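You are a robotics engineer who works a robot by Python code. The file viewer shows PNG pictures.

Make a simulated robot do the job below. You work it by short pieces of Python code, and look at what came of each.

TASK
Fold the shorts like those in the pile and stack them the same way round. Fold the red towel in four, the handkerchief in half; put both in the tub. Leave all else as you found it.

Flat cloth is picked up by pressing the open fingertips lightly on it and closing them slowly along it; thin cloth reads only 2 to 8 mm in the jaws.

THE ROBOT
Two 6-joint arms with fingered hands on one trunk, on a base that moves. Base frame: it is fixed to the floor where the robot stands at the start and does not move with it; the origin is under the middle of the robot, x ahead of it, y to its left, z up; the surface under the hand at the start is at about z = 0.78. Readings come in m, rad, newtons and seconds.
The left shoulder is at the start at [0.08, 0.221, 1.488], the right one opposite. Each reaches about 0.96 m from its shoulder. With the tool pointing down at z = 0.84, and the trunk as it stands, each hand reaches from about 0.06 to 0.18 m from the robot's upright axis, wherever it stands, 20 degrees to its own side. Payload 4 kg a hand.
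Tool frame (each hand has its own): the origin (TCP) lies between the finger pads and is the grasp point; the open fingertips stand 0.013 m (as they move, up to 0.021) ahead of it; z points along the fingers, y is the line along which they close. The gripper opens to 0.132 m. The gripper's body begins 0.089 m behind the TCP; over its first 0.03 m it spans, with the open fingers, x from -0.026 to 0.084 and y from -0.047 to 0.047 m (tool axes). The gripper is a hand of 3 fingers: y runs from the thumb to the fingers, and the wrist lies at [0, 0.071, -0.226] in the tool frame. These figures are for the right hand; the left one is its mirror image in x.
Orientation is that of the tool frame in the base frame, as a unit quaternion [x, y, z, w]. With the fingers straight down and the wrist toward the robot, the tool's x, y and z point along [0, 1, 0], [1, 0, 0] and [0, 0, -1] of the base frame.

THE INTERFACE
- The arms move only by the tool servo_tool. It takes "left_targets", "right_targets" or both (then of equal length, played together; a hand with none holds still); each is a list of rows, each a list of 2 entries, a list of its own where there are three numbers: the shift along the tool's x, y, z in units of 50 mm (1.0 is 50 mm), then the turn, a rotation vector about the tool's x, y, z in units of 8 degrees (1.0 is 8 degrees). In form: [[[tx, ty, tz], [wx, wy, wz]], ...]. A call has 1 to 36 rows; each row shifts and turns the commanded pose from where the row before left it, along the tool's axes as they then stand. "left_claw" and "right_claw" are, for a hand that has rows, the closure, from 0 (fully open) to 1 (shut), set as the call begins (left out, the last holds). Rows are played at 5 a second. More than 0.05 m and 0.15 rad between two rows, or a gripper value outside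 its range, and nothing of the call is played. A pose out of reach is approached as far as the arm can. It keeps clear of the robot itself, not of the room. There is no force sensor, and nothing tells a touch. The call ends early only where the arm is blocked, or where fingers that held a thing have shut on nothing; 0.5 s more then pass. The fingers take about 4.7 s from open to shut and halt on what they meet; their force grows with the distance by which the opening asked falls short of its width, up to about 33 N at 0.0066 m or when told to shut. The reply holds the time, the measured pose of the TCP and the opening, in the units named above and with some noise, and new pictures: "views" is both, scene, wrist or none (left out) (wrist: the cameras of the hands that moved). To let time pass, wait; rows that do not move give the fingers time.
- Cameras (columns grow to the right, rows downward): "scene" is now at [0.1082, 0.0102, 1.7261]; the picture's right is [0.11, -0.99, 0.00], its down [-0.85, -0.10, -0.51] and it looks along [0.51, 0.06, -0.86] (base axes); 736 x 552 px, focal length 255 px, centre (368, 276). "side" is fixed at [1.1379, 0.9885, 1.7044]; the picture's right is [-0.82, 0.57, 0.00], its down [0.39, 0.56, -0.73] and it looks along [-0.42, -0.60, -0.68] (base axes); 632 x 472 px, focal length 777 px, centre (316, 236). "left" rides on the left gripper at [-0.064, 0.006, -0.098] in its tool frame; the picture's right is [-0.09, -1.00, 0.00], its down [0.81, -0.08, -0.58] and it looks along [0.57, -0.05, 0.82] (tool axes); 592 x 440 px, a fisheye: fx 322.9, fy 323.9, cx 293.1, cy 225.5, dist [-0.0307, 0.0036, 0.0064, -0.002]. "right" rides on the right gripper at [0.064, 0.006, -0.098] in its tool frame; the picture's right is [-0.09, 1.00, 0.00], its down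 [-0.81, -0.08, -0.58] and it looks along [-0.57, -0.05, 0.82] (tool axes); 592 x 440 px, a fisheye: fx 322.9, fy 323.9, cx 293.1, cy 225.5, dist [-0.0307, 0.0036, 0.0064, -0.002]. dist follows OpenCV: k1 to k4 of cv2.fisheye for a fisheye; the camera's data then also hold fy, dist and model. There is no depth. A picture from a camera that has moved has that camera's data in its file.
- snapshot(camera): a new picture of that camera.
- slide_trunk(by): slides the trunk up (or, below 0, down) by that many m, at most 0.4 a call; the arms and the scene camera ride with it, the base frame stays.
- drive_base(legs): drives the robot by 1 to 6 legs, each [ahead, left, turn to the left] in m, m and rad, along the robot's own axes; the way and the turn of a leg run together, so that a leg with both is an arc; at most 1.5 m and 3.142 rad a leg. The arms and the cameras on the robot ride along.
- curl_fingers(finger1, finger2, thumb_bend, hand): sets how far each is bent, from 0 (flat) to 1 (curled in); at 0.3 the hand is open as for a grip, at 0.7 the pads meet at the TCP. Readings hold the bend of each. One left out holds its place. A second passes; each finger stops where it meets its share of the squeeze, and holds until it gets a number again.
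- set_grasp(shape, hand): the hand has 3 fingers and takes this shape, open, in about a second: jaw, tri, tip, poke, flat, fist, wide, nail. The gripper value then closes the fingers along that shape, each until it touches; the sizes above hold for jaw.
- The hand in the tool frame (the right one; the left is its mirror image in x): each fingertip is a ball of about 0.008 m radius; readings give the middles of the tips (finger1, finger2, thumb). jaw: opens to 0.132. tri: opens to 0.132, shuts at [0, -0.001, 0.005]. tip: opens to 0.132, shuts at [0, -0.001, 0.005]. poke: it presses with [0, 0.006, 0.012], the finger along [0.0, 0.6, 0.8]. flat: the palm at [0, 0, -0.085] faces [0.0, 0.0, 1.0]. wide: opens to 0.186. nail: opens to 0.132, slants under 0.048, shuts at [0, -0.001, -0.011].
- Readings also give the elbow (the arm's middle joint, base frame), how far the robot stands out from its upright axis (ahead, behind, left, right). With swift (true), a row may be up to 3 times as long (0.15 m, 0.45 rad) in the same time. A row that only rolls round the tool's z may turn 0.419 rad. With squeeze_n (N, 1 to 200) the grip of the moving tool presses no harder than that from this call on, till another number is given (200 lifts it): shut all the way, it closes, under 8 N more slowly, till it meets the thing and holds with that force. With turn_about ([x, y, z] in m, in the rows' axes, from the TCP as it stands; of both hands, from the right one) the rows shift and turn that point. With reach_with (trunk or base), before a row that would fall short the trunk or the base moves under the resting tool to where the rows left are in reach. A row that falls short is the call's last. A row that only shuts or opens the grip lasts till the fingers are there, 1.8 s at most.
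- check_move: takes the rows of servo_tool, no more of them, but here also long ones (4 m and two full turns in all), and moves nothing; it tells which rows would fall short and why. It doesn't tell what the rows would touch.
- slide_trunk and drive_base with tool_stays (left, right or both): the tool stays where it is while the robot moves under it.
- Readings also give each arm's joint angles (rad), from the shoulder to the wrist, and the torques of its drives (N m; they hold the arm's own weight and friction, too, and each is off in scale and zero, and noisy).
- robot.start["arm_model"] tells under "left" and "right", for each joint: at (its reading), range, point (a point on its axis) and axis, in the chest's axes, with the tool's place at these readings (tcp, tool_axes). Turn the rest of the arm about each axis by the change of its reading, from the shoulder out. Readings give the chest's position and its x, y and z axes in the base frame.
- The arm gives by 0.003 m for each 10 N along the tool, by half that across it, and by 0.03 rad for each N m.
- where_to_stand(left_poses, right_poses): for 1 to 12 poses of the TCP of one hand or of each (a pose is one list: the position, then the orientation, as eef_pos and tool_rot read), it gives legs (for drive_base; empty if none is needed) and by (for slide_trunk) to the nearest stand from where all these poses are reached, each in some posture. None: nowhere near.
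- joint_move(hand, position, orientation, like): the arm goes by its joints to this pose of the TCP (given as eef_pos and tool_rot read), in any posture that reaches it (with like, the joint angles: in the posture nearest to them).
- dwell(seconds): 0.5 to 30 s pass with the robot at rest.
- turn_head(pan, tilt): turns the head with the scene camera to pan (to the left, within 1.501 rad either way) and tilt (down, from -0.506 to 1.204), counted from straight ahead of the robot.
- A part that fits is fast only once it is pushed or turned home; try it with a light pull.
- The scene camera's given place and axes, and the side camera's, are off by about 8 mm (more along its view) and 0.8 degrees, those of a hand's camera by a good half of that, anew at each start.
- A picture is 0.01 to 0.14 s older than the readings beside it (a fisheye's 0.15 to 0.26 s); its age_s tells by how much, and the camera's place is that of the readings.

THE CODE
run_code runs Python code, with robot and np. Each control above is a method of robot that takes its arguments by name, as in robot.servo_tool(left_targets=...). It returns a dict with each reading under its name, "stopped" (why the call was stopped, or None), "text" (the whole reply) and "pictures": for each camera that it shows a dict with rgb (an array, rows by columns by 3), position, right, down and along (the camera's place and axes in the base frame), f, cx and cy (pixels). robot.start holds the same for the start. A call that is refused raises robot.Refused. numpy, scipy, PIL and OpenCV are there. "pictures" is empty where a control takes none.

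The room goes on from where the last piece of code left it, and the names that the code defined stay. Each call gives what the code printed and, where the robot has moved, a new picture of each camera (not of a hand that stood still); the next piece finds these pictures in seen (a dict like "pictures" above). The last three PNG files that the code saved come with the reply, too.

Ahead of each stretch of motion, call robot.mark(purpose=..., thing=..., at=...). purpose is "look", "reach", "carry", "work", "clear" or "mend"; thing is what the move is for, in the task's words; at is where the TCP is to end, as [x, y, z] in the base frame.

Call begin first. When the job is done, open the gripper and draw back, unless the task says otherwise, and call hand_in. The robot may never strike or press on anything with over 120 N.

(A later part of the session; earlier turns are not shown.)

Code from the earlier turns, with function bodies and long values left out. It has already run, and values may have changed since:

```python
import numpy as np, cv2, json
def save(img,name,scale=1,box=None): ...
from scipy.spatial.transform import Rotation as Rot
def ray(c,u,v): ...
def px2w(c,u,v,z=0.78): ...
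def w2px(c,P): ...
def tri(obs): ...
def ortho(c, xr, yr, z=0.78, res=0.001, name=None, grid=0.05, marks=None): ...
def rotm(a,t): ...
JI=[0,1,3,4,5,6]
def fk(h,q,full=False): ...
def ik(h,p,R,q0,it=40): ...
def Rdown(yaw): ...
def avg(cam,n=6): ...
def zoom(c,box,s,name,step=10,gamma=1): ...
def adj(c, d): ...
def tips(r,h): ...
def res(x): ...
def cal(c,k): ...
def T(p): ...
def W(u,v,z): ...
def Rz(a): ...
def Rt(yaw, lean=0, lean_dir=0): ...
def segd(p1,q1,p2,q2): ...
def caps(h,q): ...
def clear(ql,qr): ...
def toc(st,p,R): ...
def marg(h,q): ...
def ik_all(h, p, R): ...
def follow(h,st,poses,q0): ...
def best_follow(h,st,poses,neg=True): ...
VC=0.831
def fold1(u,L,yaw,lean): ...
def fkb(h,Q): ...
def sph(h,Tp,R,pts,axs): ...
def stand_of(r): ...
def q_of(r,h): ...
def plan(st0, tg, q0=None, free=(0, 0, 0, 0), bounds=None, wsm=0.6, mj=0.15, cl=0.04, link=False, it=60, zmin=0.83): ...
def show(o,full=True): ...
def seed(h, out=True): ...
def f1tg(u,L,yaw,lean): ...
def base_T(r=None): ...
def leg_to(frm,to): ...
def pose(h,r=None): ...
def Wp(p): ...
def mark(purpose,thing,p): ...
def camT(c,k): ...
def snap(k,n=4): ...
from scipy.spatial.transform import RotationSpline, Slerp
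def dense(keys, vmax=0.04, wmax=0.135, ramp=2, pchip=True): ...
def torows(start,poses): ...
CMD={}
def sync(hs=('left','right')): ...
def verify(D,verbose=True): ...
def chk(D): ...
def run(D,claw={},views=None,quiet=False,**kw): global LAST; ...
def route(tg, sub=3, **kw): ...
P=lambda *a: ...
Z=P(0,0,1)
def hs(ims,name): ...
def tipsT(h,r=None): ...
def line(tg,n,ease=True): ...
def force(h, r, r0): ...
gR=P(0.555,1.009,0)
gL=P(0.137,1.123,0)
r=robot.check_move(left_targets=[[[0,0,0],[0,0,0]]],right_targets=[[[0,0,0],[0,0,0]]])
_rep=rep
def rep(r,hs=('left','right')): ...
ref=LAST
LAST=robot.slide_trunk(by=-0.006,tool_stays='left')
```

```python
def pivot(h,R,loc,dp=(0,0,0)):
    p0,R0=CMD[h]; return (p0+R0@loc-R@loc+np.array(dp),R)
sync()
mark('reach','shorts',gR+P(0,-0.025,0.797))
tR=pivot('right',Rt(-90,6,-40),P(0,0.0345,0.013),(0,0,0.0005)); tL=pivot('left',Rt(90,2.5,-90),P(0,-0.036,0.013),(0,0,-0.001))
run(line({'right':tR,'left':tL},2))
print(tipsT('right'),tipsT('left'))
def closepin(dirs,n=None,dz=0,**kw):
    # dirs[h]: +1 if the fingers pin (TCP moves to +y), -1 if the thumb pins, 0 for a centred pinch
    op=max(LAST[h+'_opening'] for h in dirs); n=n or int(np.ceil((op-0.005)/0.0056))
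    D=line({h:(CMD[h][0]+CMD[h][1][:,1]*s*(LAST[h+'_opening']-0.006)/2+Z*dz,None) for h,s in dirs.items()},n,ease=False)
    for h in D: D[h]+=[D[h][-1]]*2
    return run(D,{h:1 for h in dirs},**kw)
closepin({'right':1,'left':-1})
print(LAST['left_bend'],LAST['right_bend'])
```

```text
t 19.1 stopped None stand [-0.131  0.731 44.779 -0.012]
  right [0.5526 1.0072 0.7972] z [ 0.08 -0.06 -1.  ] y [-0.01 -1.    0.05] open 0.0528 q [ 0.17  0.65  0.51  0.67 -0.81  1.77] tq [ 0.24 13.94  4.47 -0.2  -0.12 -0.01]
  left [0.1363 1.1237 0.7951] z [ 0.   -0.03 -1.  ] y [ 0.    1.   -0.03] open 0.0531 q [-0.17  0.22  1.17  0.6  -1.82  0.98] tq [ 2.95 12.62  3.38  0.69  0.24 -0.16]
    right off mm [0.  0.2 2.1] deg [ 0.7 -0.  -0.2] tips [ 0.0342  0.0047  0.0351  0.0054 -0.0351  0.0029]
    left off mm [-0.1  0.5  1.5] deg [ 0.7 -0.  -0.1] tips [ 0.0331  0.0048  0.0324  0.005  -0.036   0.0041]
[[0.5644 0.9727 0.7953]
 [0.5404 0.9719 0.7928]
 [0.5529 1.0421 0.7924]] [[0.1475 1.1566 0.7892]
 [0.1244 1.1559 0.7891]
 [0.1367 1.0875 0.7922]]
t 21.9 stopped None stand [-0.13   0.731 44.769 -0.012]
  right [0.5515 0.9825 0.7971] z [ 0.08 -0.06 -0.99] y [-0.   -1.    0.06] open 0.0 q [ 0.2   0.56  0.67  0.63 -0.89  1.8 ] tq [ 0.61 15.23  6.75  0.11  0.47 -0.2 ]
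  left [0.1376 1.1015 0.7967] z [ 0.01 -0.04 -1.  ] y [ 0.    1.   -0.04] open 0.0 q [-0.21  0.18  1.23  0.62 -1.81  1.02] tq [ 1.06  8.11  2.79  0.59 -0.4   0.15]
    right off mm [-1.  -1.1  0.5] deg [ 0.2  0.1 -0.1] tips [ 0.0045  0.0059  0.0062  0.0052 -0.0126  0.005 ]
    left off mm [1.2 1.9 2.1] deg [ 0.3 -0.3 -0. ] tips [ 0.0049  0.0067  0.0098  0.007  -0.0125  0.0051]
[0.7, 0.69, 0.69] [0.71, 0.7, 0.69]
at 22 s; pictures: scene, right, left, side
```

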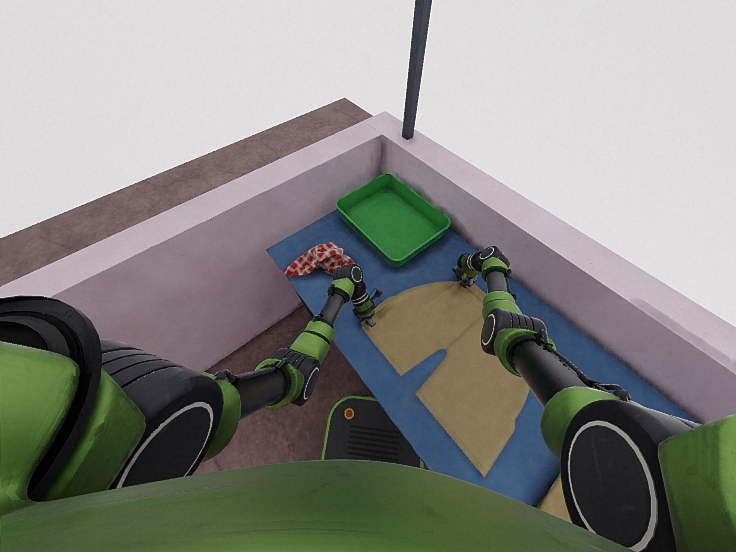

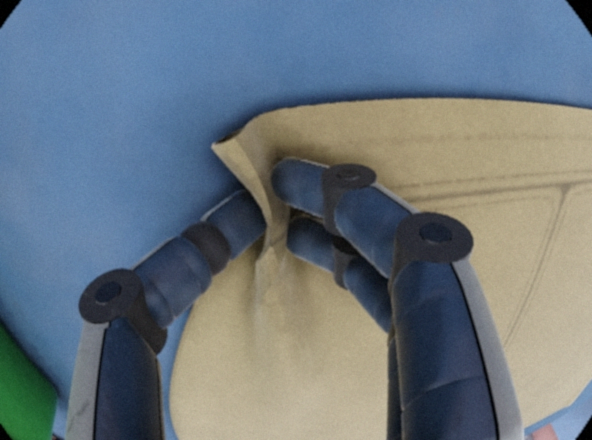

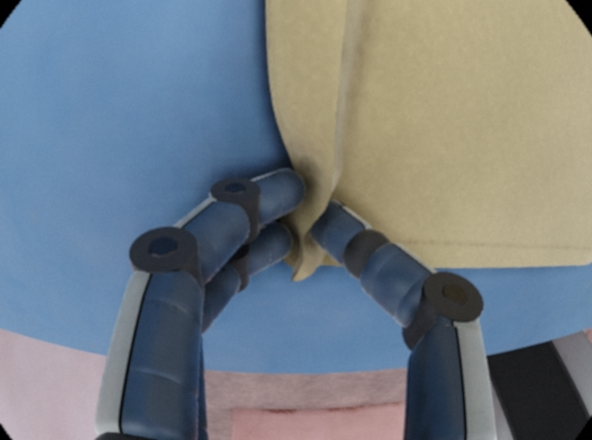

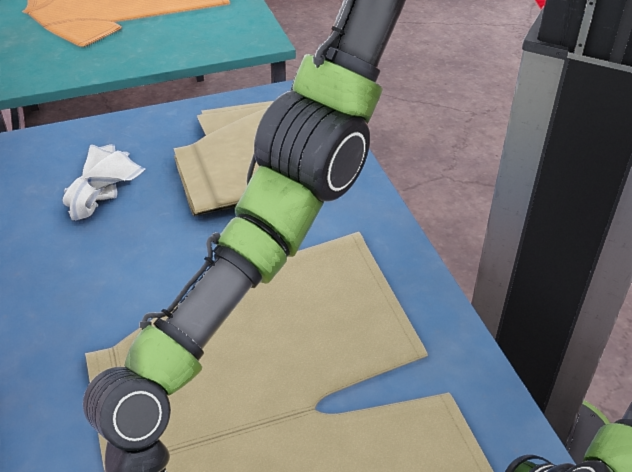

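```python
sync()
def arc(h,L,yaw,lean,n=8,k=0.74,zend=0.803):
    p0=CMD[h][0]; out=[]
    for i,t in enumerate(np.linspace(0,1,n+1)[1:]):
        a=np.pi*t; L0=p0[1]-VC; Lx=L0 if t<0.5 else L
        out.append((P(p0[0],VC+Lx*np.cos(a),p0[2]+(zend-p0[2])*t+k*L*np.sin(a)),Rt(yaw,lean*t,90),(4,5,3) if i==n-1 else (2,1.5,1.5)))
    return out
KF=route({'right':arc('right',0.148,-90,40),'left':arc('left',0.262,90,40)},sub=1,cl=0.05)
DF=dense(KF,vmax=0.028,pchip=False); verify(DF); chk(DF)
for h in KF:
    for p,R in KF[h]: print(h,p.round(3),R[:,2].round(2),R[:,1].round(2))
```

```text
right plan err 0.0001 rot dev [ 6. 18.  4.] end dev [-3.  2.  2.]
left plan err 0.0011 rot dev [24. 25. 16.] end dev [14. -7. -6.]
left rows 33 ikerr 0.0001 margin 0.13 max dq 0.21 qend [-1.67  0.48  0.83  0.03 -1.02  2.46]
right rows 33 ikerr 0.0002 margin 0.20 max dq 0.18 qend [ 1.07  0.55  0.4   1.24 -1.63  0.9 ]
clear -0.021 lowest arm z {'left': np.float64(0.866), 'right': np.float64(0.856)}
check: every row is in reach
left fingertips at the last pose, as now bent (base frame): [[0.566, 0.276, 0.799], [0.542, 0.28, 0.796], [0.551, 0.266, 0.793]]
right fingertips at the last pose, as now bent (base frame): [[0.996, 0.264, 0.792], [0.973, 0.269, 0.792], [0.988, 0.28, 0.804]]
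right [0.552 0.983 0.797] [ 0.08 -0.06 -0.99] [-0.   -1.    0.06]
right [0.552 0.971 0.84 ] [ 0.01  0.09 -1.  ] [-0.   -1.   -0.09]
right [0.552 0.938 0.876] [-0.    0.18 -0.98] [ 0.   -0.98 -0.18]
right [0.552 0.889 0.9  ] [-0.01  0.26 -0.97] [ 0.   -0.97 -0.26]
right [0.552 0.831 0.91 ] [-0.03  0.35 -0.94] [ 0.02 -0.94 -0.35]
right [0.552 0.774 0.902] [-0.31  0.48 -0.82] [ 0.06 -0.85 -0.52]
right [0.552 0.726 0.879] [-0.11  0.52 -0.85] [ 0.04 -0.85 -0.52]
right [0.552 0.694 0.844] [-0.02  0.58 -0.81] [ 0.01 -0.81 -0.58]
right [0.552 0.683 0.803] [ 0.03  0.6  -0.8 ] [-0.03 -0.8  -0.6 ]
left [0.138 1.102 0.797] [ 0.01 -0.04 -1.  ] [ 0.    1.   -0.04]
left [0.138 1.081 0.872] [ 0.04  0.12 -0.99] [-0.06  0.99  0.11]
left [0.138 1.022 0.935] [ 0.08  0.19 -0.98] [-0.11  0.98  0.18]
left [0.138 0.935 0.978] [-0.07  0.12 -0.99] [-0.28  0.95  0.13]
left [0.138 0.831 0.994] [-0.2   0.04 -0.98] [-0.23  0.97  0.09]
left [0.138 0.731 0.98 ] [-0.33  0.01 -0.94] [-0.03  1.    0.02]
left [0.138 0.646 0.939] [ 0.32  0.69 -0.65] [-0.15  0.71  0.69]
left [0.138 0.589 0.876] [ 0.43  0.35 -0.83] [-0.05  0.93  0.36]
left [0.138 0.569 0.803] [ 0.13  0.45 -0.89] [-0.1   0.89  0.44]
at 22 s; pictures: scene, side
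```

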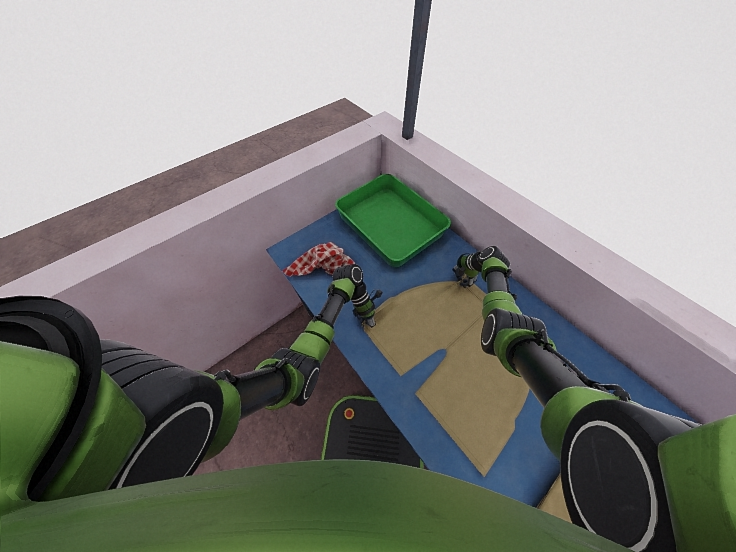

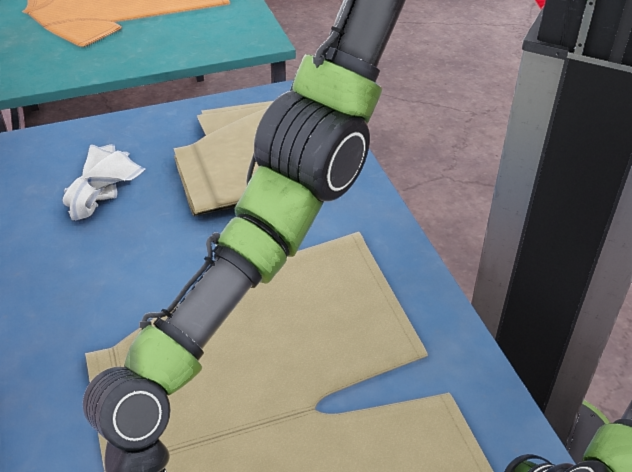

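```python
def route(tg,sub=3,wsm=0.3,qinit=None,**kw):
    full={}
    for h in tg:
        ks=[(CMD[h][0],CMD[h][1],30)]+list(tg[h]); L=[ks[0]]
        for a,b in zip(ks[:-1],ks[1:]):
            sl=Slerp([0,1],Rot.from_matrix(np.array([a[1],b[1]])))
            for t in np.arange(1,sub)/sub: L.append((a[0]+(b[0]-a[0])*t,sl(t).as_matrix(),min(2.5,np.min(a[2]),np.min(b[2]))))
            L.append(b)
        full[h]=L
    st=stand_of(LAST); qq={}
    for h in tg:
        q=np.array(LAST[h+'_joint angles']); qs=[]
        for p,R,w in full[h]: q,e=ik(h,*toc(st+[-0.005,-0.003,0,0],p,R),q,15); qs.append(q[JI])
        qq[h]=np.array(qs)
    pl=dict(full)
    for h in ('left','right'):
        if h not in tg:
            m=len(next(iter(pl.values()))); pl[h]=[(*pose(h),30)]*m; qq[h]=np.tile(q_of(LAST,h),(m,1))
    o=plan(st,pl,qq,wsm=wsm,**kw); keys={}
    for h in tg:
        keys[h]=[CMD[h]]
        for i,(p,R,w) in list(enumerate(pl[h]))[1:]: keys[h].append((p,R if np.min(w)>=20 else o[h]['R'][i]))
        print(h,'plan err',o[h]['err'].max().round(4),'rot dev',np.abs(o[h]['rot']).max(0).round(0),'end dev',o[h]['rot'][-1].round(0))
    return keys
def arc(h,L,yaw,lean,n=14,k=0.7,zend=0.803,pw=1):
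    p0=CMD[h][0]; out=[]
    for i,t in enumerate(np.linspace(0,1,n+1)[1:]):
        a=np.pi*t; L0=p0[1]-VC; Lx=L0 if t<0.5 else L
        out.append((P(p0[0],VC+Lx*np.cos(a),p0[2]+(zend-p0[2])*t+k*L*np.sin(a)),Rt(yaw,lean*t**pw,90),(4,5,3) if i==n-1 else (1.2,1.5,1.2)))
    return out
KF=route({'right':arc('right',0.148,-90,35,k=0.78),'left':arc('left',0.262,90,25,k=0.68,pw=5)},sub=1,cl=0.045,wsm=2.0,it=100)
DF=dense(KF,vmax=0.028,pchip=False); verify(DF); chk(DF)
for h in KF:
    for p,R in KF[h]: print(h,p.round(3),R[:,2].round(2),R[:,1].round(2))
```

```text
right plan err 0.0003 rot dev [4. 8. 4.] end dev [-4.  1.  3.]
left plan err 0.0004 rot dev [24.  7. 10.] end dev [13. -4. -0.]
left rows 28 ikerr 0.0001 margin 0.14 max dq 0.15 qend [-1.57  0.36  1.03  0.36 -1.03  2.19]
right rows 28 ikerr 0.0001 margin 0.24 max dq 0.09 qend [ 1.04  0.43  0.67  1.18 -1.6   1.07]
clear 0.038 lowest arm z {'left': np.float64(0.877), 'right': np.float64(0.863)}
check: every row is in reach
left fingertips at the last pose, as now bent (base frame): [[0.565, 0.274, 0.796], [0.542, 0.281, 0.795], [0.55, 0.265, 0.794]]
right fingertips at the last pose, as now bent (base frame): [[0.996, 0.263, 0.793], [0.973, 0.269, 0.793], [0.989, 0.28, 0.803]]
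right [0.552 0.983 0.797] [ 0.08 -0.06 -0.99] [-0.   -1.    0.06]
right [0.552 0.979 0.823] [ 0.01  0.02 -1.  ] [ 0.   -1.   -0.02]
right [0.552 0.968 0.848] [-0.02  0.09 -1.  ] [ 0.02 -1.   -0.09]
right [0.552 0.949 0.87 ] [-0.04  0.15 -0.99] [ 0.03 -0.99 -0.15]
right [0.552 0.925 0.889] [-0.06  0.2  -0.98] [ 0.05 -0.98 -0.21]
right [0.552 0.897 0.903] [-0.07  0.25 -0.97] [ 0.06 -0.96 -0.26]
right [0.552 0.865 0.912] [-0.08  0.3  -0.95] [ 0.06 -0.95 -0.31]
right [0.552 0.831 0.915] [-0.09  0.35 -0.93] [ 0.07 -0.93 -0.35]
right [0.552 0.798 0.913] [-0.11  0.39 -0.91] [ 0.07 -0.91 -0.4 ]
right [0.552 0.767 0.905] [-0.14  0.44 -0.89] [ 0.07 -0.89 -0.45]
right [0.552 0.739 0.892] [-0.15  0.48 -0.87] [ 0.05 -0.87 -0.49]
right [0.552 0.715 0.874] [-0.11  0.51 -0.85] [ 0.03 -0.86 -0.52]
right [0.552 0.698 0.852] [-0.08  0.53 -0.84] [ 0.01 -0.85 -0.53]
right [0.552 0.687 0.828] [-0.03  0.53 -0.85] [-0.02 -0.85 -0.53]
right [0.552 0.683 0.803] [ 0.02  0.52 -0.85] [-0.05 -0.85 -0.52]
left [0.138 1.102 0.797] [ 0.01 -0.04 -1.  ] [ 0.    1.   -0.04]
left [0.138 1.095 0.837] [ 0.01  0.01 -1.  ] [-0.06  1.    0.01]
left [0.138 1.075 0.875] [ 0.04  0.04 -1.  ] [-0.12  0.99  0.04]
left [0.138 1.043 0.909] [ 0.06  0.04 -1.  ] [-0.17  0.99  0.03]
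left [0.138 1.    0.938] [ 0.07 -0.01 -1.  ] [-0.18  0.98 -0.02]
left [0.138 0.948 0.959] [ 0.04 -0.09 -1.  ] [-0.17  0.98 -0.09]
left [0.138 0.891 0.973] [-0.02 -0.16 -0.99] [-0.11  0.98 -0.16]
left [0.138 0.831 0.978] [-0.09 -0.2  -0.97] [-0.    0.98 -0.2 ]
left [0.138 0.773 0.974] [-0.13 -0.25 -0.96] [ 0.04  0.96 -0.26]
left [0.138 0.717 0.961] [-0.14 -0.31 -0.94] [ 0.03  0.95 -0.32]
left [0.138 0.668 0.94 ] [-0.1  -0.33 -0.94] [-0.    0.94 -0.33]
left [0.138 0.626 0.913] [-0.04 -0.28 -0.96] [-0.03  0.96 -0.28]
left [0.138 0.595 0.879] [ 0.03 -0.17 -0.98] [-0.03  0.98 -0.17]
left [0.138 0.576 0.842] [ 0.07 -0.   -1.  ] [-0.02  1.   -0.  ]
left [0.138 0.569 0.803] [ 0.07  0.21 -0.97] [0.01 0.98 0.21]
at 22 s; pictures: scene, side
```

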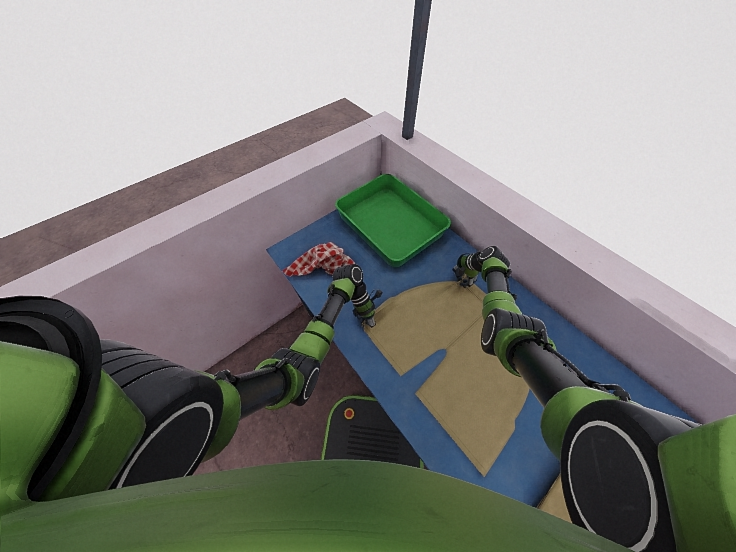

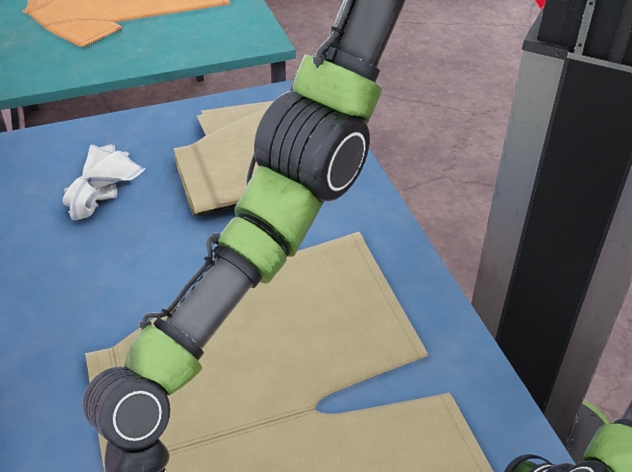

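```python
mark('work','shorts',KF['left'][-1][0])
part=lambda D,a,b:{h:D[h][a:b] for h in D}
run(part(DF,0,11))
```

```text
t 25.6 stopped None stand [-0.129  0.73  44.767 -0.012]
  right [0.5512 0.8779 0.9072] z [-0.07  0.28 -0.96] y [ 0.06 -0.96 -0.28] open 0.0007 q [ 0.55  0.34  1.26  0.98 -1.48  1.72] tq [ 0.67 14.98  8.67  0.6   0.3  -0.14]
  left [0.1374 0.9137 0.9657] z [-0.   -0.13 -0.99] y [-0.13  0.98 -0.13] open 0.0 q [-0.59 -0.02  1.94  0.87 -1.86  1.81] tq [ 2.08 10.09  5.9   0.96  0.13  0.1 ]
    right off mm [-0.3 -0.1 -2. ] deg [-0.2 -0.2 -0.1] tips [ 0.0042  0.0051  0.0068  0.0037 -0.0115  0.0042]
    left off mm [-0.2 -1.2 -2.9] deg [-0.   0.5  0. ] tips [ 0.0029  0.005   0.0034  0.005  -0.0102  0.003 ]
at 26 s; pictures: scene, right, left, side
```

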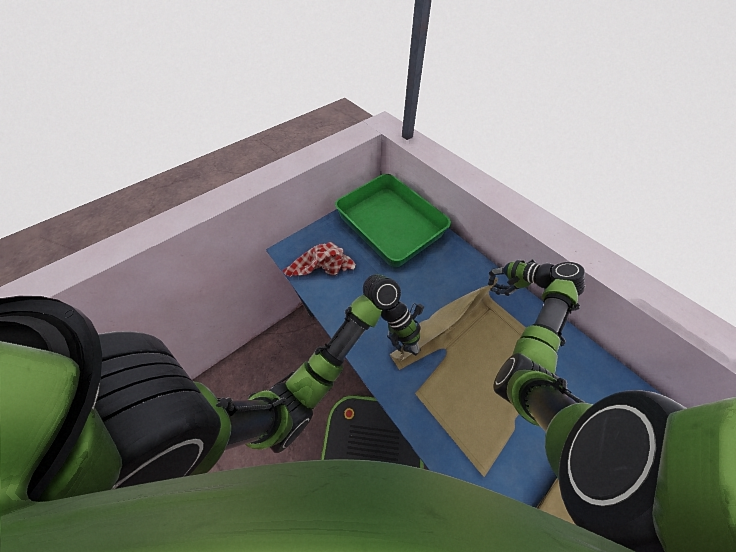

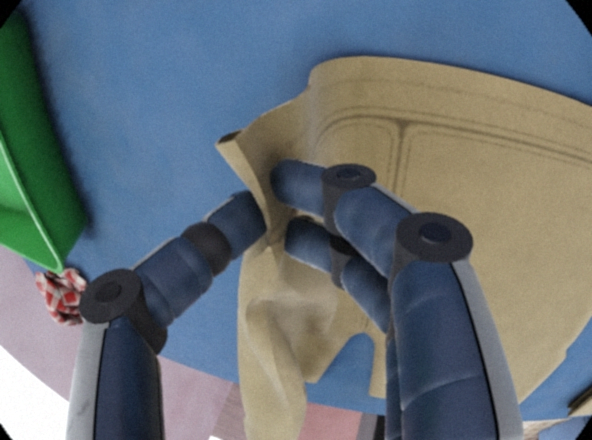

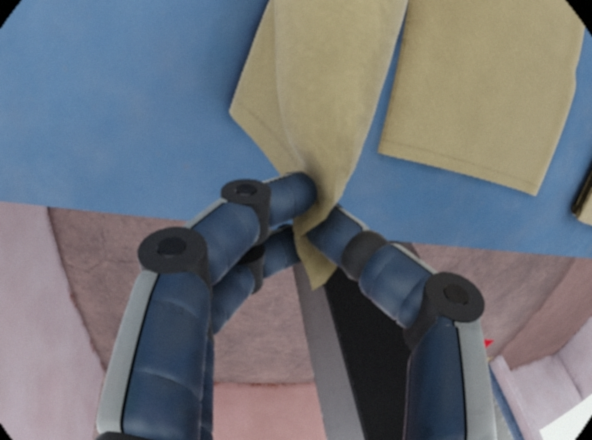

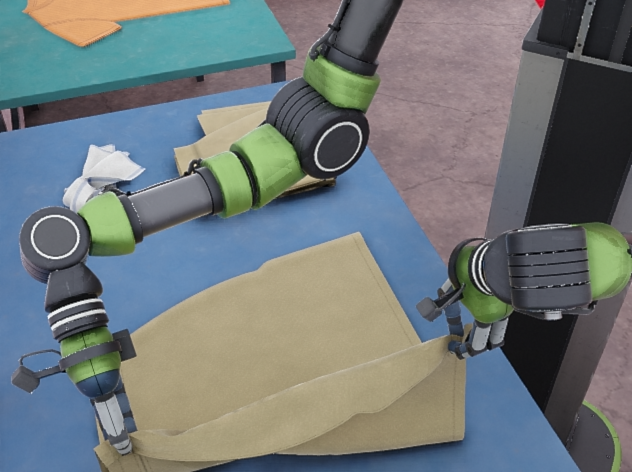

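```python
run(part(DF,11,26))
A={k:snap(k,3) for k in ('side',)}
ortho(A['side'],(0.0,0.7),(0.4,1.0),z=0.787,res=0.0007,name='a.png',marks=[pose('left')[0],pose('right')[0]])
```

```text
t 30.0 stopped None stand [-0.129  0.728 44.767 -0.012]
  right [0.5517 0.6842 0.8152] z [-0.01  0.53 -0.85] y [-0.03 -0.85 -0.53] open 0.001 q [ 1.04  0.44  0.7   1.18 -1.65  1.1 ] tq [ 0.31 15.77  7.25  0.91  0.1  -0.33]
  left [0.136  0.5687 0.8238] z [ 0.07  0.08 -0.99] y [0.   1.   0.08] open 0.0 q [-1.52  0.27  1.2   0.47 -1.04  2.14] tq [ 1.64 17.55  6.42  1.24 -0.02  0.34]
    right off mm [ 0.1  0.1 -2.6] deg [-0.1 -0.   0.3] tips [ 0.0042  0.0051  0.0068  0.0037 -0.0115  0.0042]
    left off mm [-1.6 -2.2 -2.2] deg [-0.1  0.1 -0.4] tips [ 0.0029  0.005   0.0034  0.005  -0.0102  0.003 ]
at 30 s; pictures: scene, right, left, side, a.png
```

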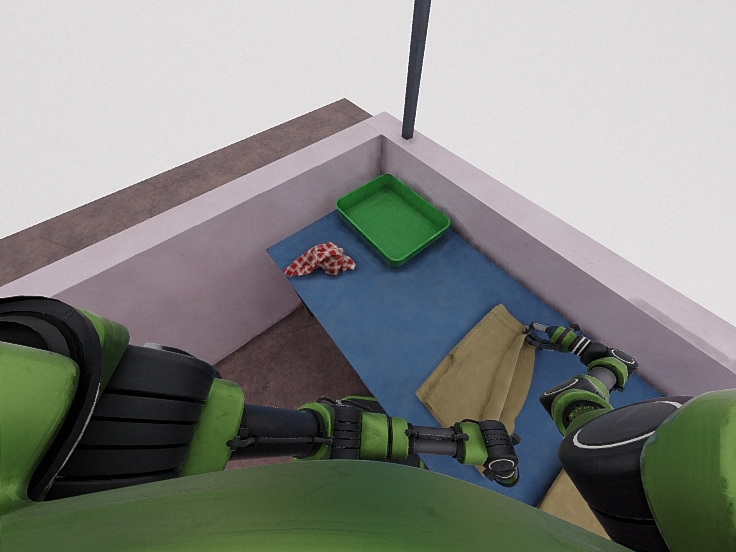

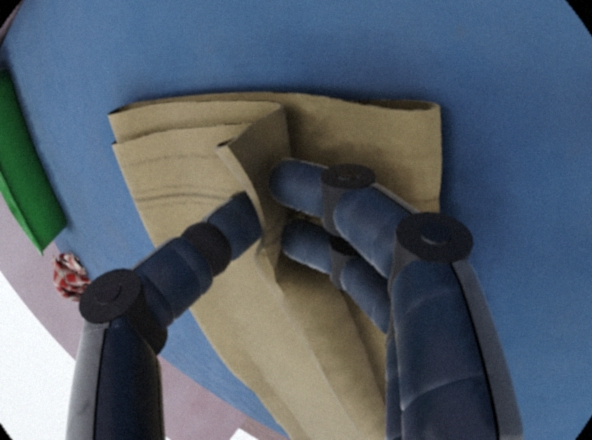

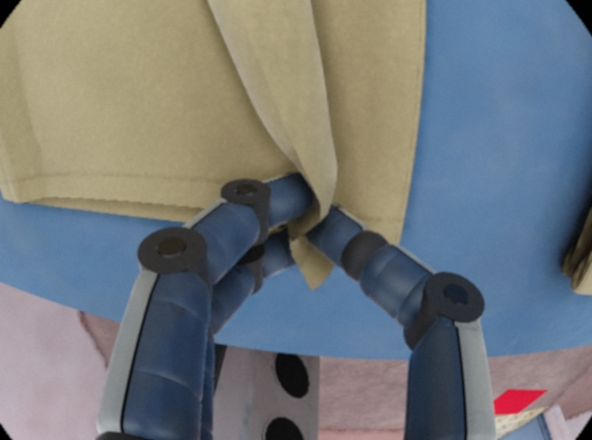

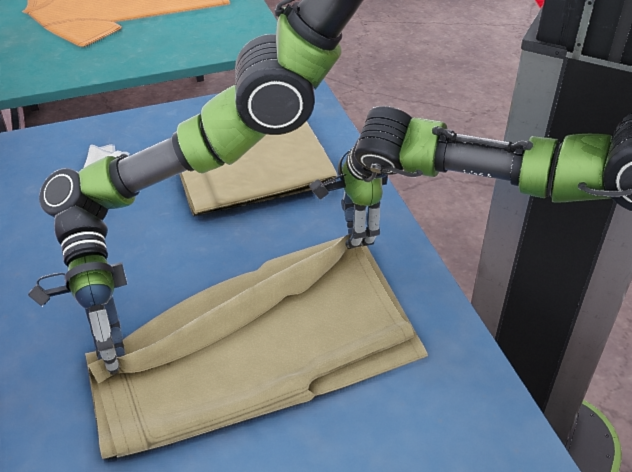

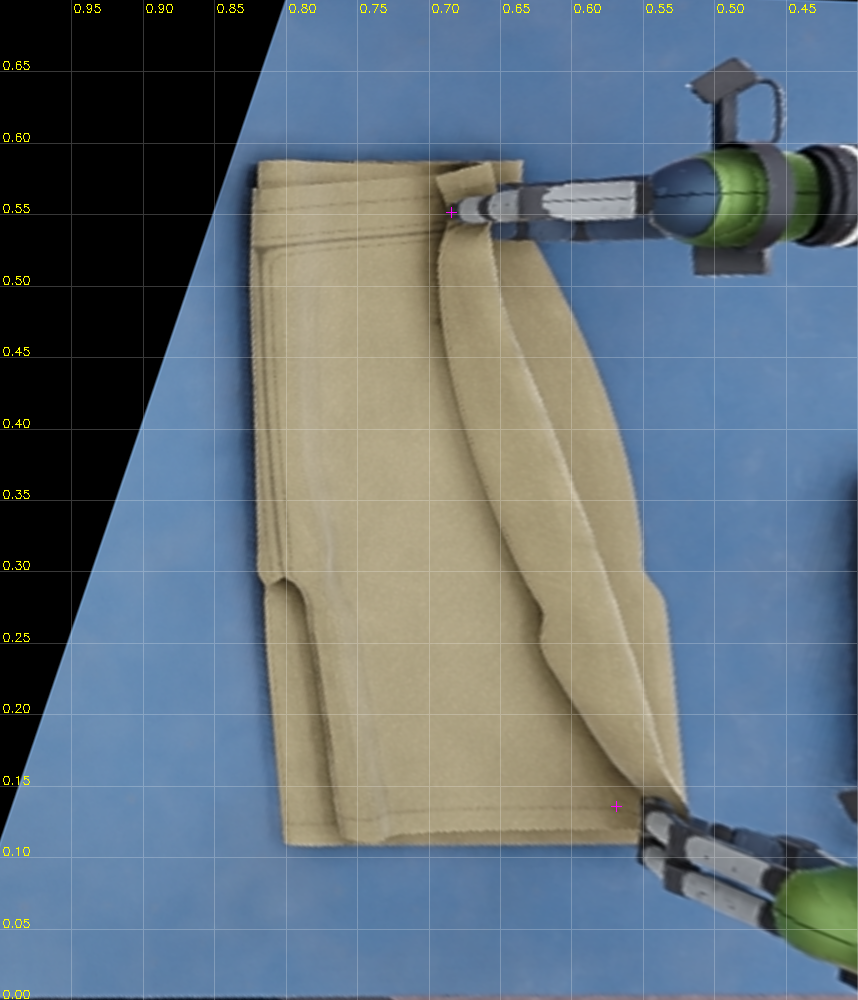

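```python
run(line({'right':(P(0.554,0.683,0.808),KF['right'][-1][1]),'left':(P(0.133,0.571,0.808),KF['left'][-1][1])},2),quiet=True)
mark('clear','shorts',P(0.133,0.571,0.86))
D=line({'right':(P(0.554,0.683,0.822),None),'left':(P(0.133,0.571,0.812),None)},8,ease=False)
run(D,{'left':0.6,'right':0.6})
```

```text
t 33.2 stopped None stand [-0.129  0.728 44.762 -0.012]
  right [0.5549 0.6833 0.8193] z [ 0.02  0.52 -0.85] y [-0.04 -0.85 -0.52] open 0.0528 q [ 1.04  0.4   0.77  1.19 -1.63  1.13] tq [ 0.41 13.96  6.3   0.62 -0.38 -0.16]
  left [0.1306 0.5686 0.8093] z [ 0.06  0.21 -0.98] y [0.01 0.98 0.21] open 0.0535 q [-1.57  0.34  1.08  0.35 -1.05  2.2 ] tq [ 2.09 18.9   5.87  0.32  0.14  0.03]
    right off mm [ 0.9  0.3 -2.7] deg [ 0.2 -0.2  0.3] tips [ 0.0352  0.0062  0.0349  0.0063 -0.0358  0.0041]
    left off mm [-2.4 -2.4 -2.7] deg [-0.2  0.4 -0.2] tips [ 0.0352  0.0054  0.0346  0.005  -0.0361  0.0038]
at 33 s; pictures: scene, right, left, side
```

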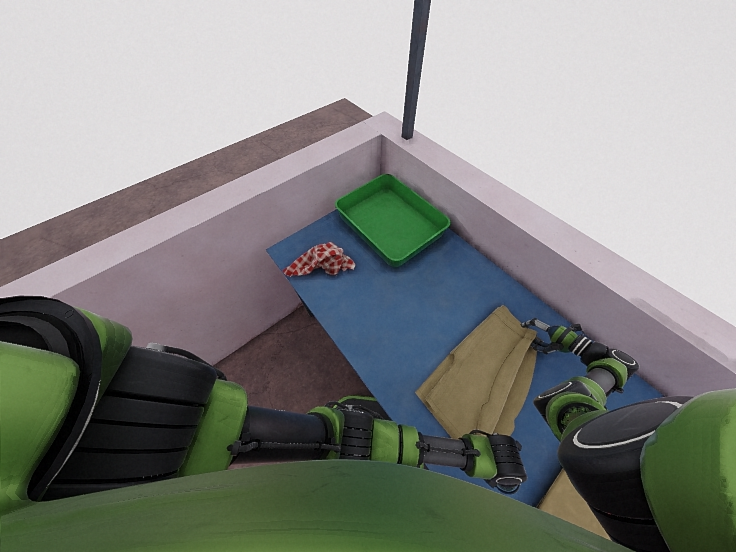

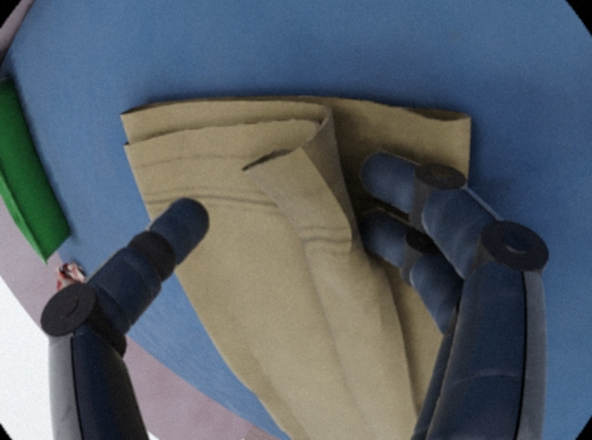

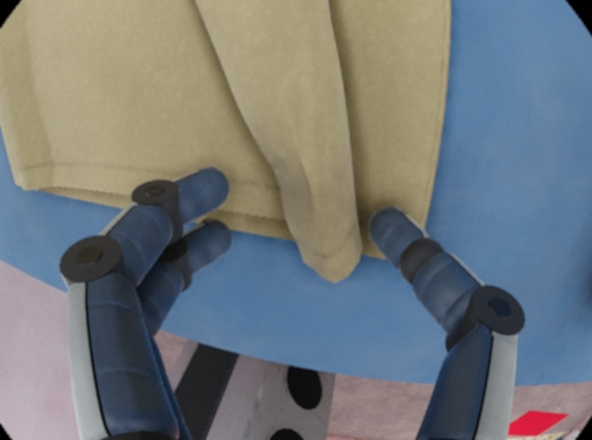

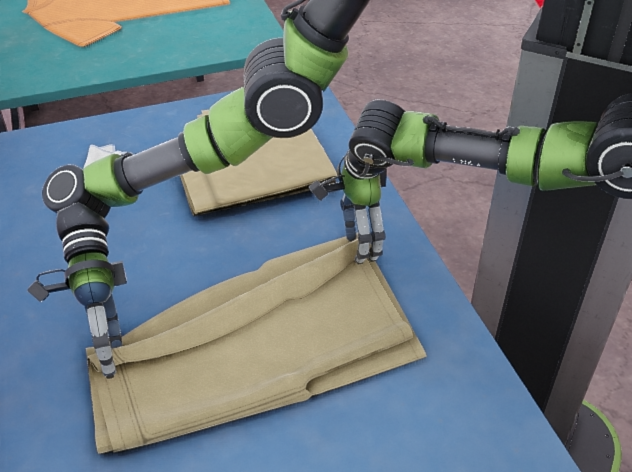

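```python
A={k:snap(k,4) for k in ('side','scene','left','right')}
hs([ortho(A['side'],(0.05,0.65),(0.45,0.9),z=0.792,res=0.0007),ortho(A['scene'],(0.05,0.65),(0.45,0.9),z=0.792,res=0.0007)],'a.png')
hs([ortho(A['left'],(0.05,0.3),(0.48,0.83),z=0.792,res=0.0005,grid=0.02,marks=tipsT('left')),ortho(A['right'],(0.3,0.62),(0.55,0.87),z=0.792,res=0.0005,grid=0.02,marks=tipsT('right'))],'b.png')
zoom(A['side'],(70,220,440,470),4,'c.png',step=20)
print(tipsT('left'),tipsT('right'))
```

```text
[[0.1429 0.6039 0.812 ]
 [0.1194 0.6038 0.8109]
 [0.1308 0.5341 0.7981]] [[0.5651 0.656  0.7956]
 [0.5424 0.6573 0.7957]
 [0.5568 0.7159 0.8345]]
at 33 s; pictures: a.png, b.png, c.png
```

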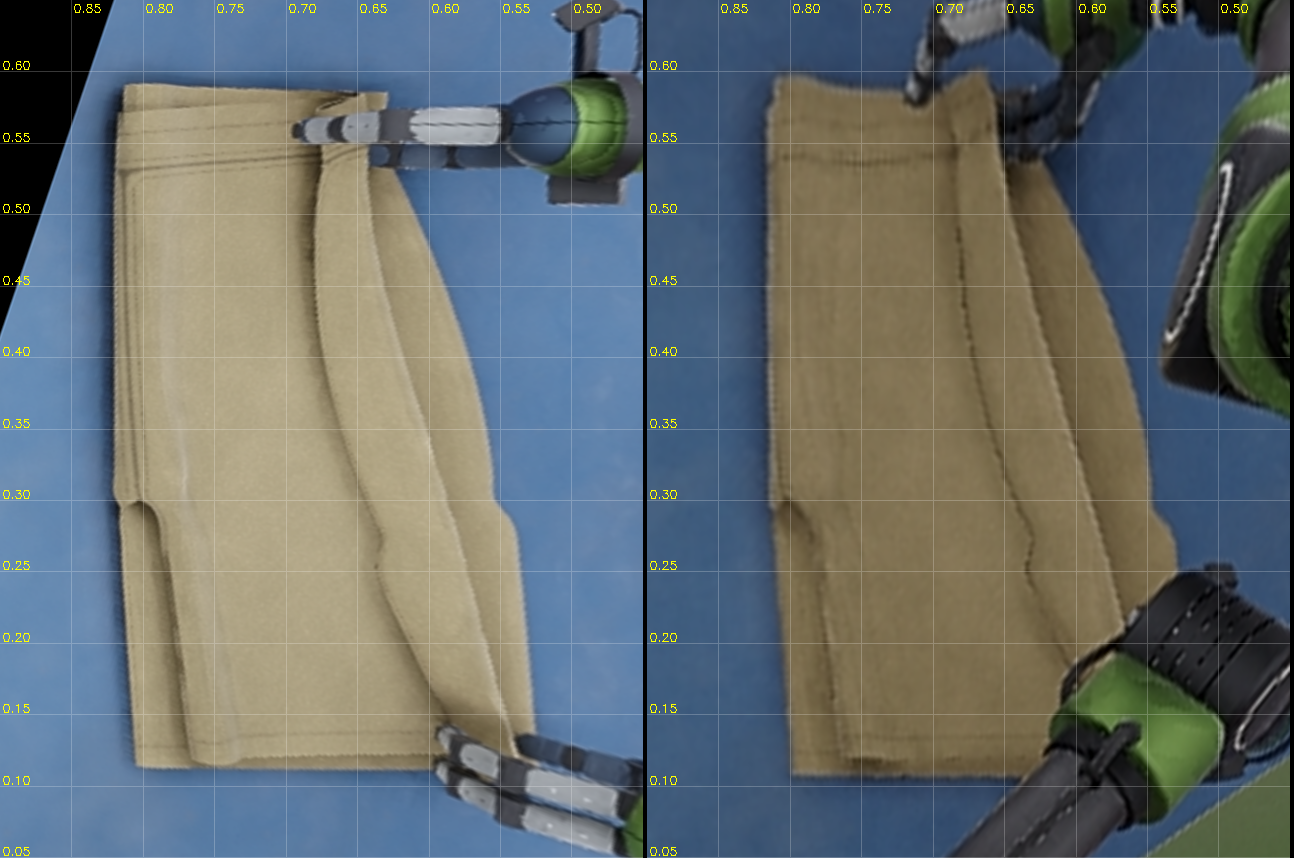

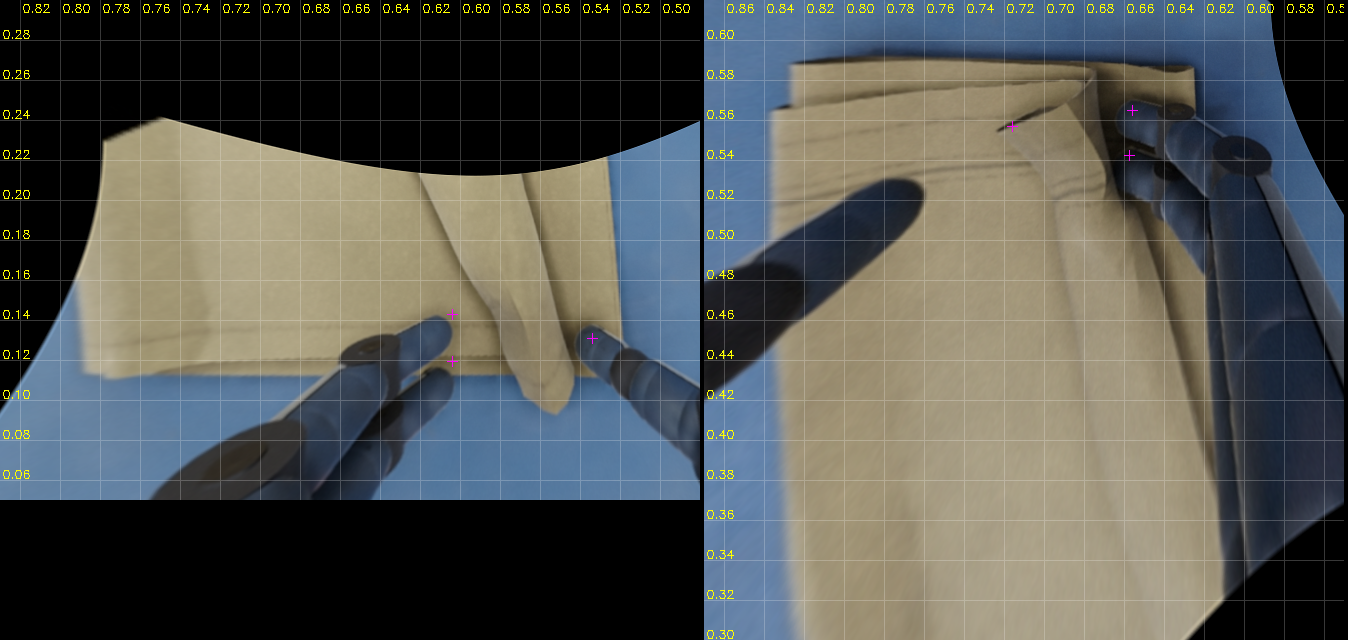

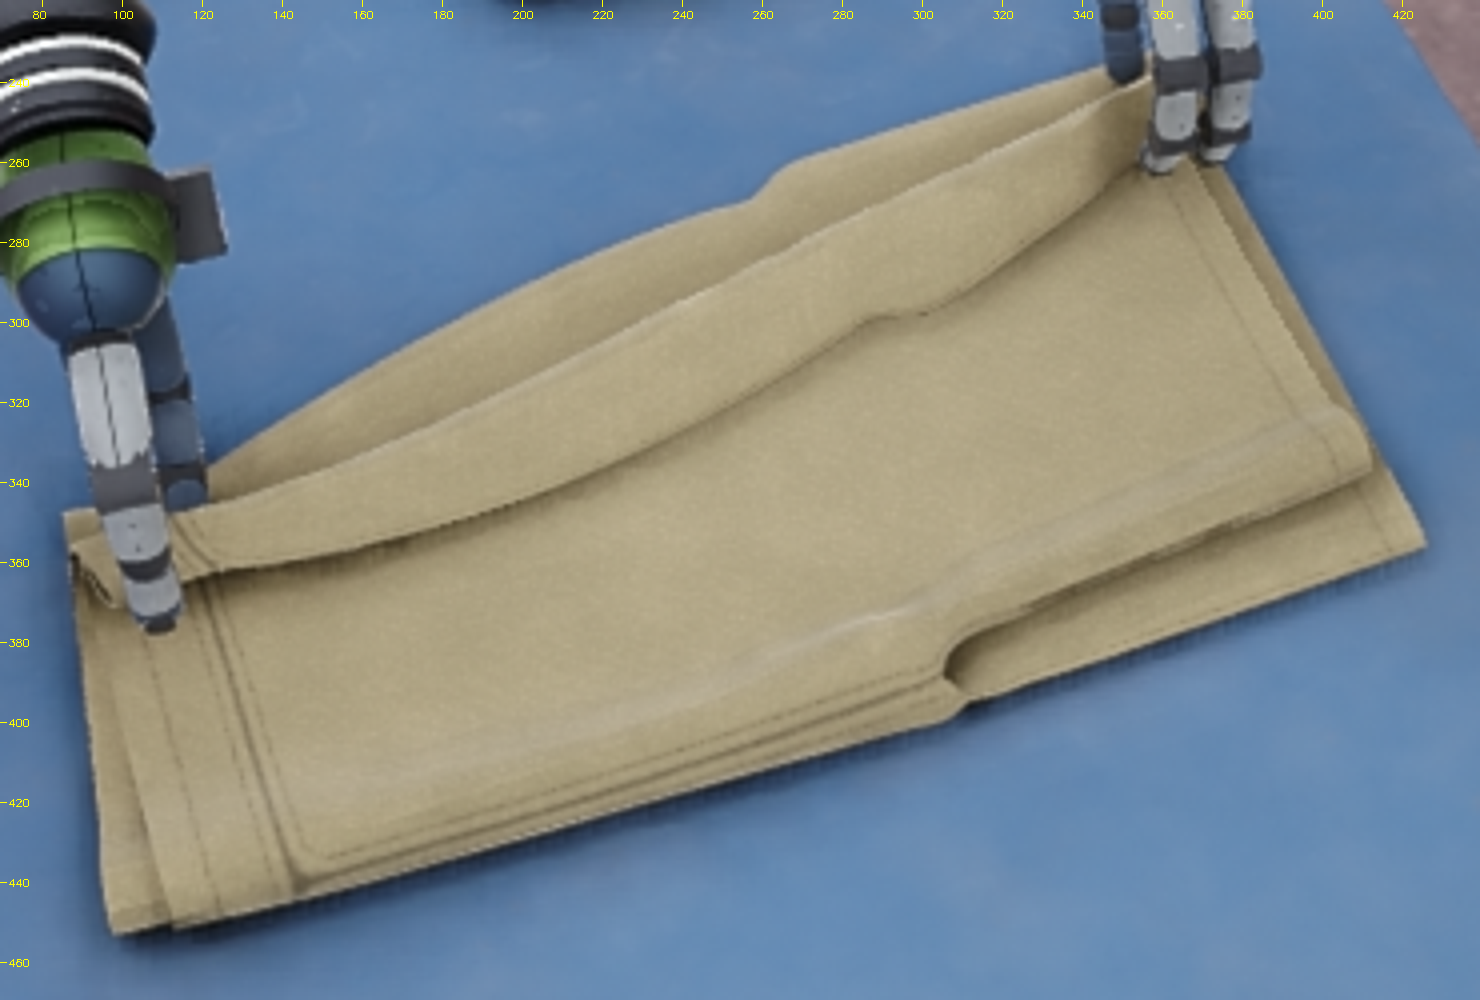

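```python
def f2tg(v0,v1,yaw):
    return [(P(0.311,v0,0.80),Rt(yaw),(30,30,6)),(P(0.311,v0,0.95),Rt(yaw,15,0),(1,3,3)),(P(0.33,(2*v0+v1)/3,1.10),Rt(yaw,30,0),(1,3,3)),(P(0.39,v1,1.10),Rt(yaw,30,0),(1,3,3)),(P(0.26,v1,0.95),Rt(yaw,40,0),(1,3,3)),(P(0.125,v1,0.825),Rt(yaw,50,0),(4,8,4)),(P(0.08,v1,0.85),Rt(yaw,50,0),(4,8,4))]
s0=np.array([0,0.7,0.7,0,-1.8,0])
for v in (0.45,0.55):
    o=plan((-0.25,v,0,0),{'left':f2tg(0.805,0.372,0),'right':f2tg(0.572,0.139,0)},{'left':s0,'right':s0},free=(1,1,1,1),bounds=[(-0.6,-0.13),(0.3,1.2),(-50,50),(-0.3,0.09)],it=80,wsm=0.3,mj=0.1)
    show(o,v==0.45)
# pick alone
o=plan((-0.2,0.69,0,0),{'left':f2tg(0.805,0.372,0)[:2],'right':f2tg(0.572,0.139,0)[:2]},{'left':s0,'right':s0},free=(1,1,1,1),bounds=[(-0.6,-0.13),(0.3,1.2),(-50,50),(-0.3,0.09)],it=80,wsm=0.3,mj=0.1); show(o)
```

```text
cost 21.58 stand [-0.258  0.724 -1.388 -0.009] clear 0.031
  left err 0.0035 margin 0.06
      [0.308 0.806 0.802] [-2. -0. -4.] [-0.21  0.77  0.25  0.19 -1.67  0.25]
      [0.313 0.804 0.948] [ 28.  31. -43.] [-0.21  0.97  0.24  0.47 -1.94  1.25]
      [0.332 0.66  1.099] [-15.  61. -21.] [-0.74  1.12  0.25 -0.31 -1.93  1.68]
      [0.39  0.372 1.1  ] [-24.  -5.  -1.] [-0.88  1.18  0.27 -0.13 -1.23  0.9 ]
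      [0.26  0.372 0.95 ] [-4. -3. -1.] [-1.01  0.99  0.25 -0.03 -1.17  1.02]
      [0.125 0.373 0.826] [12. -6. -9.] [-1.16  0.8   0.25  0.13 -0.89  1.15]
      [0.081 0.372 0.85 ] [19. -1. -1.] [-1.2   0.86  0.25  0.18 -1.16  1.16]
  right err 0.0033 margin 0.06
      [0.308 0.572 0.802] [-2.  0.  2.] [-0.15  0.77  0.25  0.1  -1.69  0.13]
      [0.313 0.572 0.948] [ 26. -36.  48.] [-0.16  0.97  0.24  0.39 -1.95  1.26]
      [0.329 0.427 1.1  ] [-56.   4.  -3.] [ 0.28 -0.16  2.09  0.3  -1.17 -0.39]
      [0.39  0.139 1.1  ] [-15.  -1.  -0.] [ 0.63  0.66  1.32  0.04 -1.91 -0.63]
      [0.26  0.139 0.95 ] [-5.  0.  0.] [ 0.8   0.32  1.44  0.07 -1.7  -0.82]
      [0.125 0.139 0.825] [-3. -0.  0.] [ 1.1   0.08  1.33  0.22 -1.32 -1.17]
      [0.08  0.139 0.85 ] [-5.  0.  0.] [ 1.23  0.02  1.46  0.26 -1.41 -1.28]
cost 21.76 stand [-0.258  0.723 -1.363 -0.009] clear 0.029
  left err 0.0035 margin 0.06
  right err 0.0033 margin 0.06
cost 0.17 stand [-0.13   0.689  0.05   0.071] clear 0.047
  left err 0.0 margin 0.1
      [0.311 0.805 0.8  ] [-0. -0. -0.] [-0.24  0.35  0.73  0.15 -1.76  0.21]
      [0.311 0.805 0.95 ] [-11.  -0.  -0.] [-0.3  -0.1   1.79  0.08 -1.91  0.32]
  right err 0.0 margin 0.1
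      [0.311 0.572 0.8  ] [-0.  0.  0.] [-0.24  0.35  0.73  0.15 -1.76  0.21]
      [0.311 0.572 0.95 ] [-11.   0.   0.] [-0.31 -0.1   1.79  0.08 -1.91  0.33]
at 33 s; pictures: none, as the robot has not moved
```

```python
mark('clear','shorts',pose('right')[0]+Z*0.085)
LAST=robot.slide_trunk(by=0.085); rep(LAST)
mark('reach','shorts',P(0.33,0.17,0.9))
LAST=robot.drive_base(legs=[leg_to(base_T(),[-0.14,0.685,0])]); rep(LAST); sync()
A={k:snap(k,4) for k in ('side','scene')}
hs([ortho(A['side'],(0.05,0.65),(0.45,0.9),z=0.792,res=0.0007),ortho(A['scene'],(0.05,0.65),(0.45,0.9),z=0.792,res=0.0007)],'a.png')
```

```text
t 34.9 stopped None stand [-0.129  0.728 44.767  0.072]
  left [0.1314 0.5688 0.8941] z [ 0.06  0.21 -0.98] y [0.01 0.98 0.21] open 0.0535 q [-1.57  0.34  1.08  0.35 -1.06  2.2 ] tq [ 2.38 19.44  5.76  0.37  0.07  0.15]
  right [0.5558 0.683  0.9038] z [ 0.02  0.52 -0.85] y [-0.04 -0.85 -0.52] open 0.0528 q [ 1.04  0.4   0.77  1.19 -1.63  1.13] tq [ 0.31 13.93  6.62  0.67 -0.47 -0.11]
t 37.5 stopped None stand [-0.14   0.685  0.052  0.072]
  left [-0.0669  0.3896  0.8945] z [ 0.19  0.1  -0.98] y [0.7  0.69 0.21] open 0.0535 q [-1.57  0.34  1.09  0.35 -1.06  2.2 ] tq [ 2.3  20.88  5.97  0.49  0.31  0.02]
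  right [0.3149 0.1723 0.9043] z [ 0.38  0.36 -0.85] y [-0.63 -0.58 -0.52] open 0.0528 q [ 1.04  0.4   0.78  1.19 -1.63  1.13] tq [ 0.97 14.79  6.2   0.56 -0.3  -0.24]
at 37 s; pictures: scene, right, left, side, a.png
```

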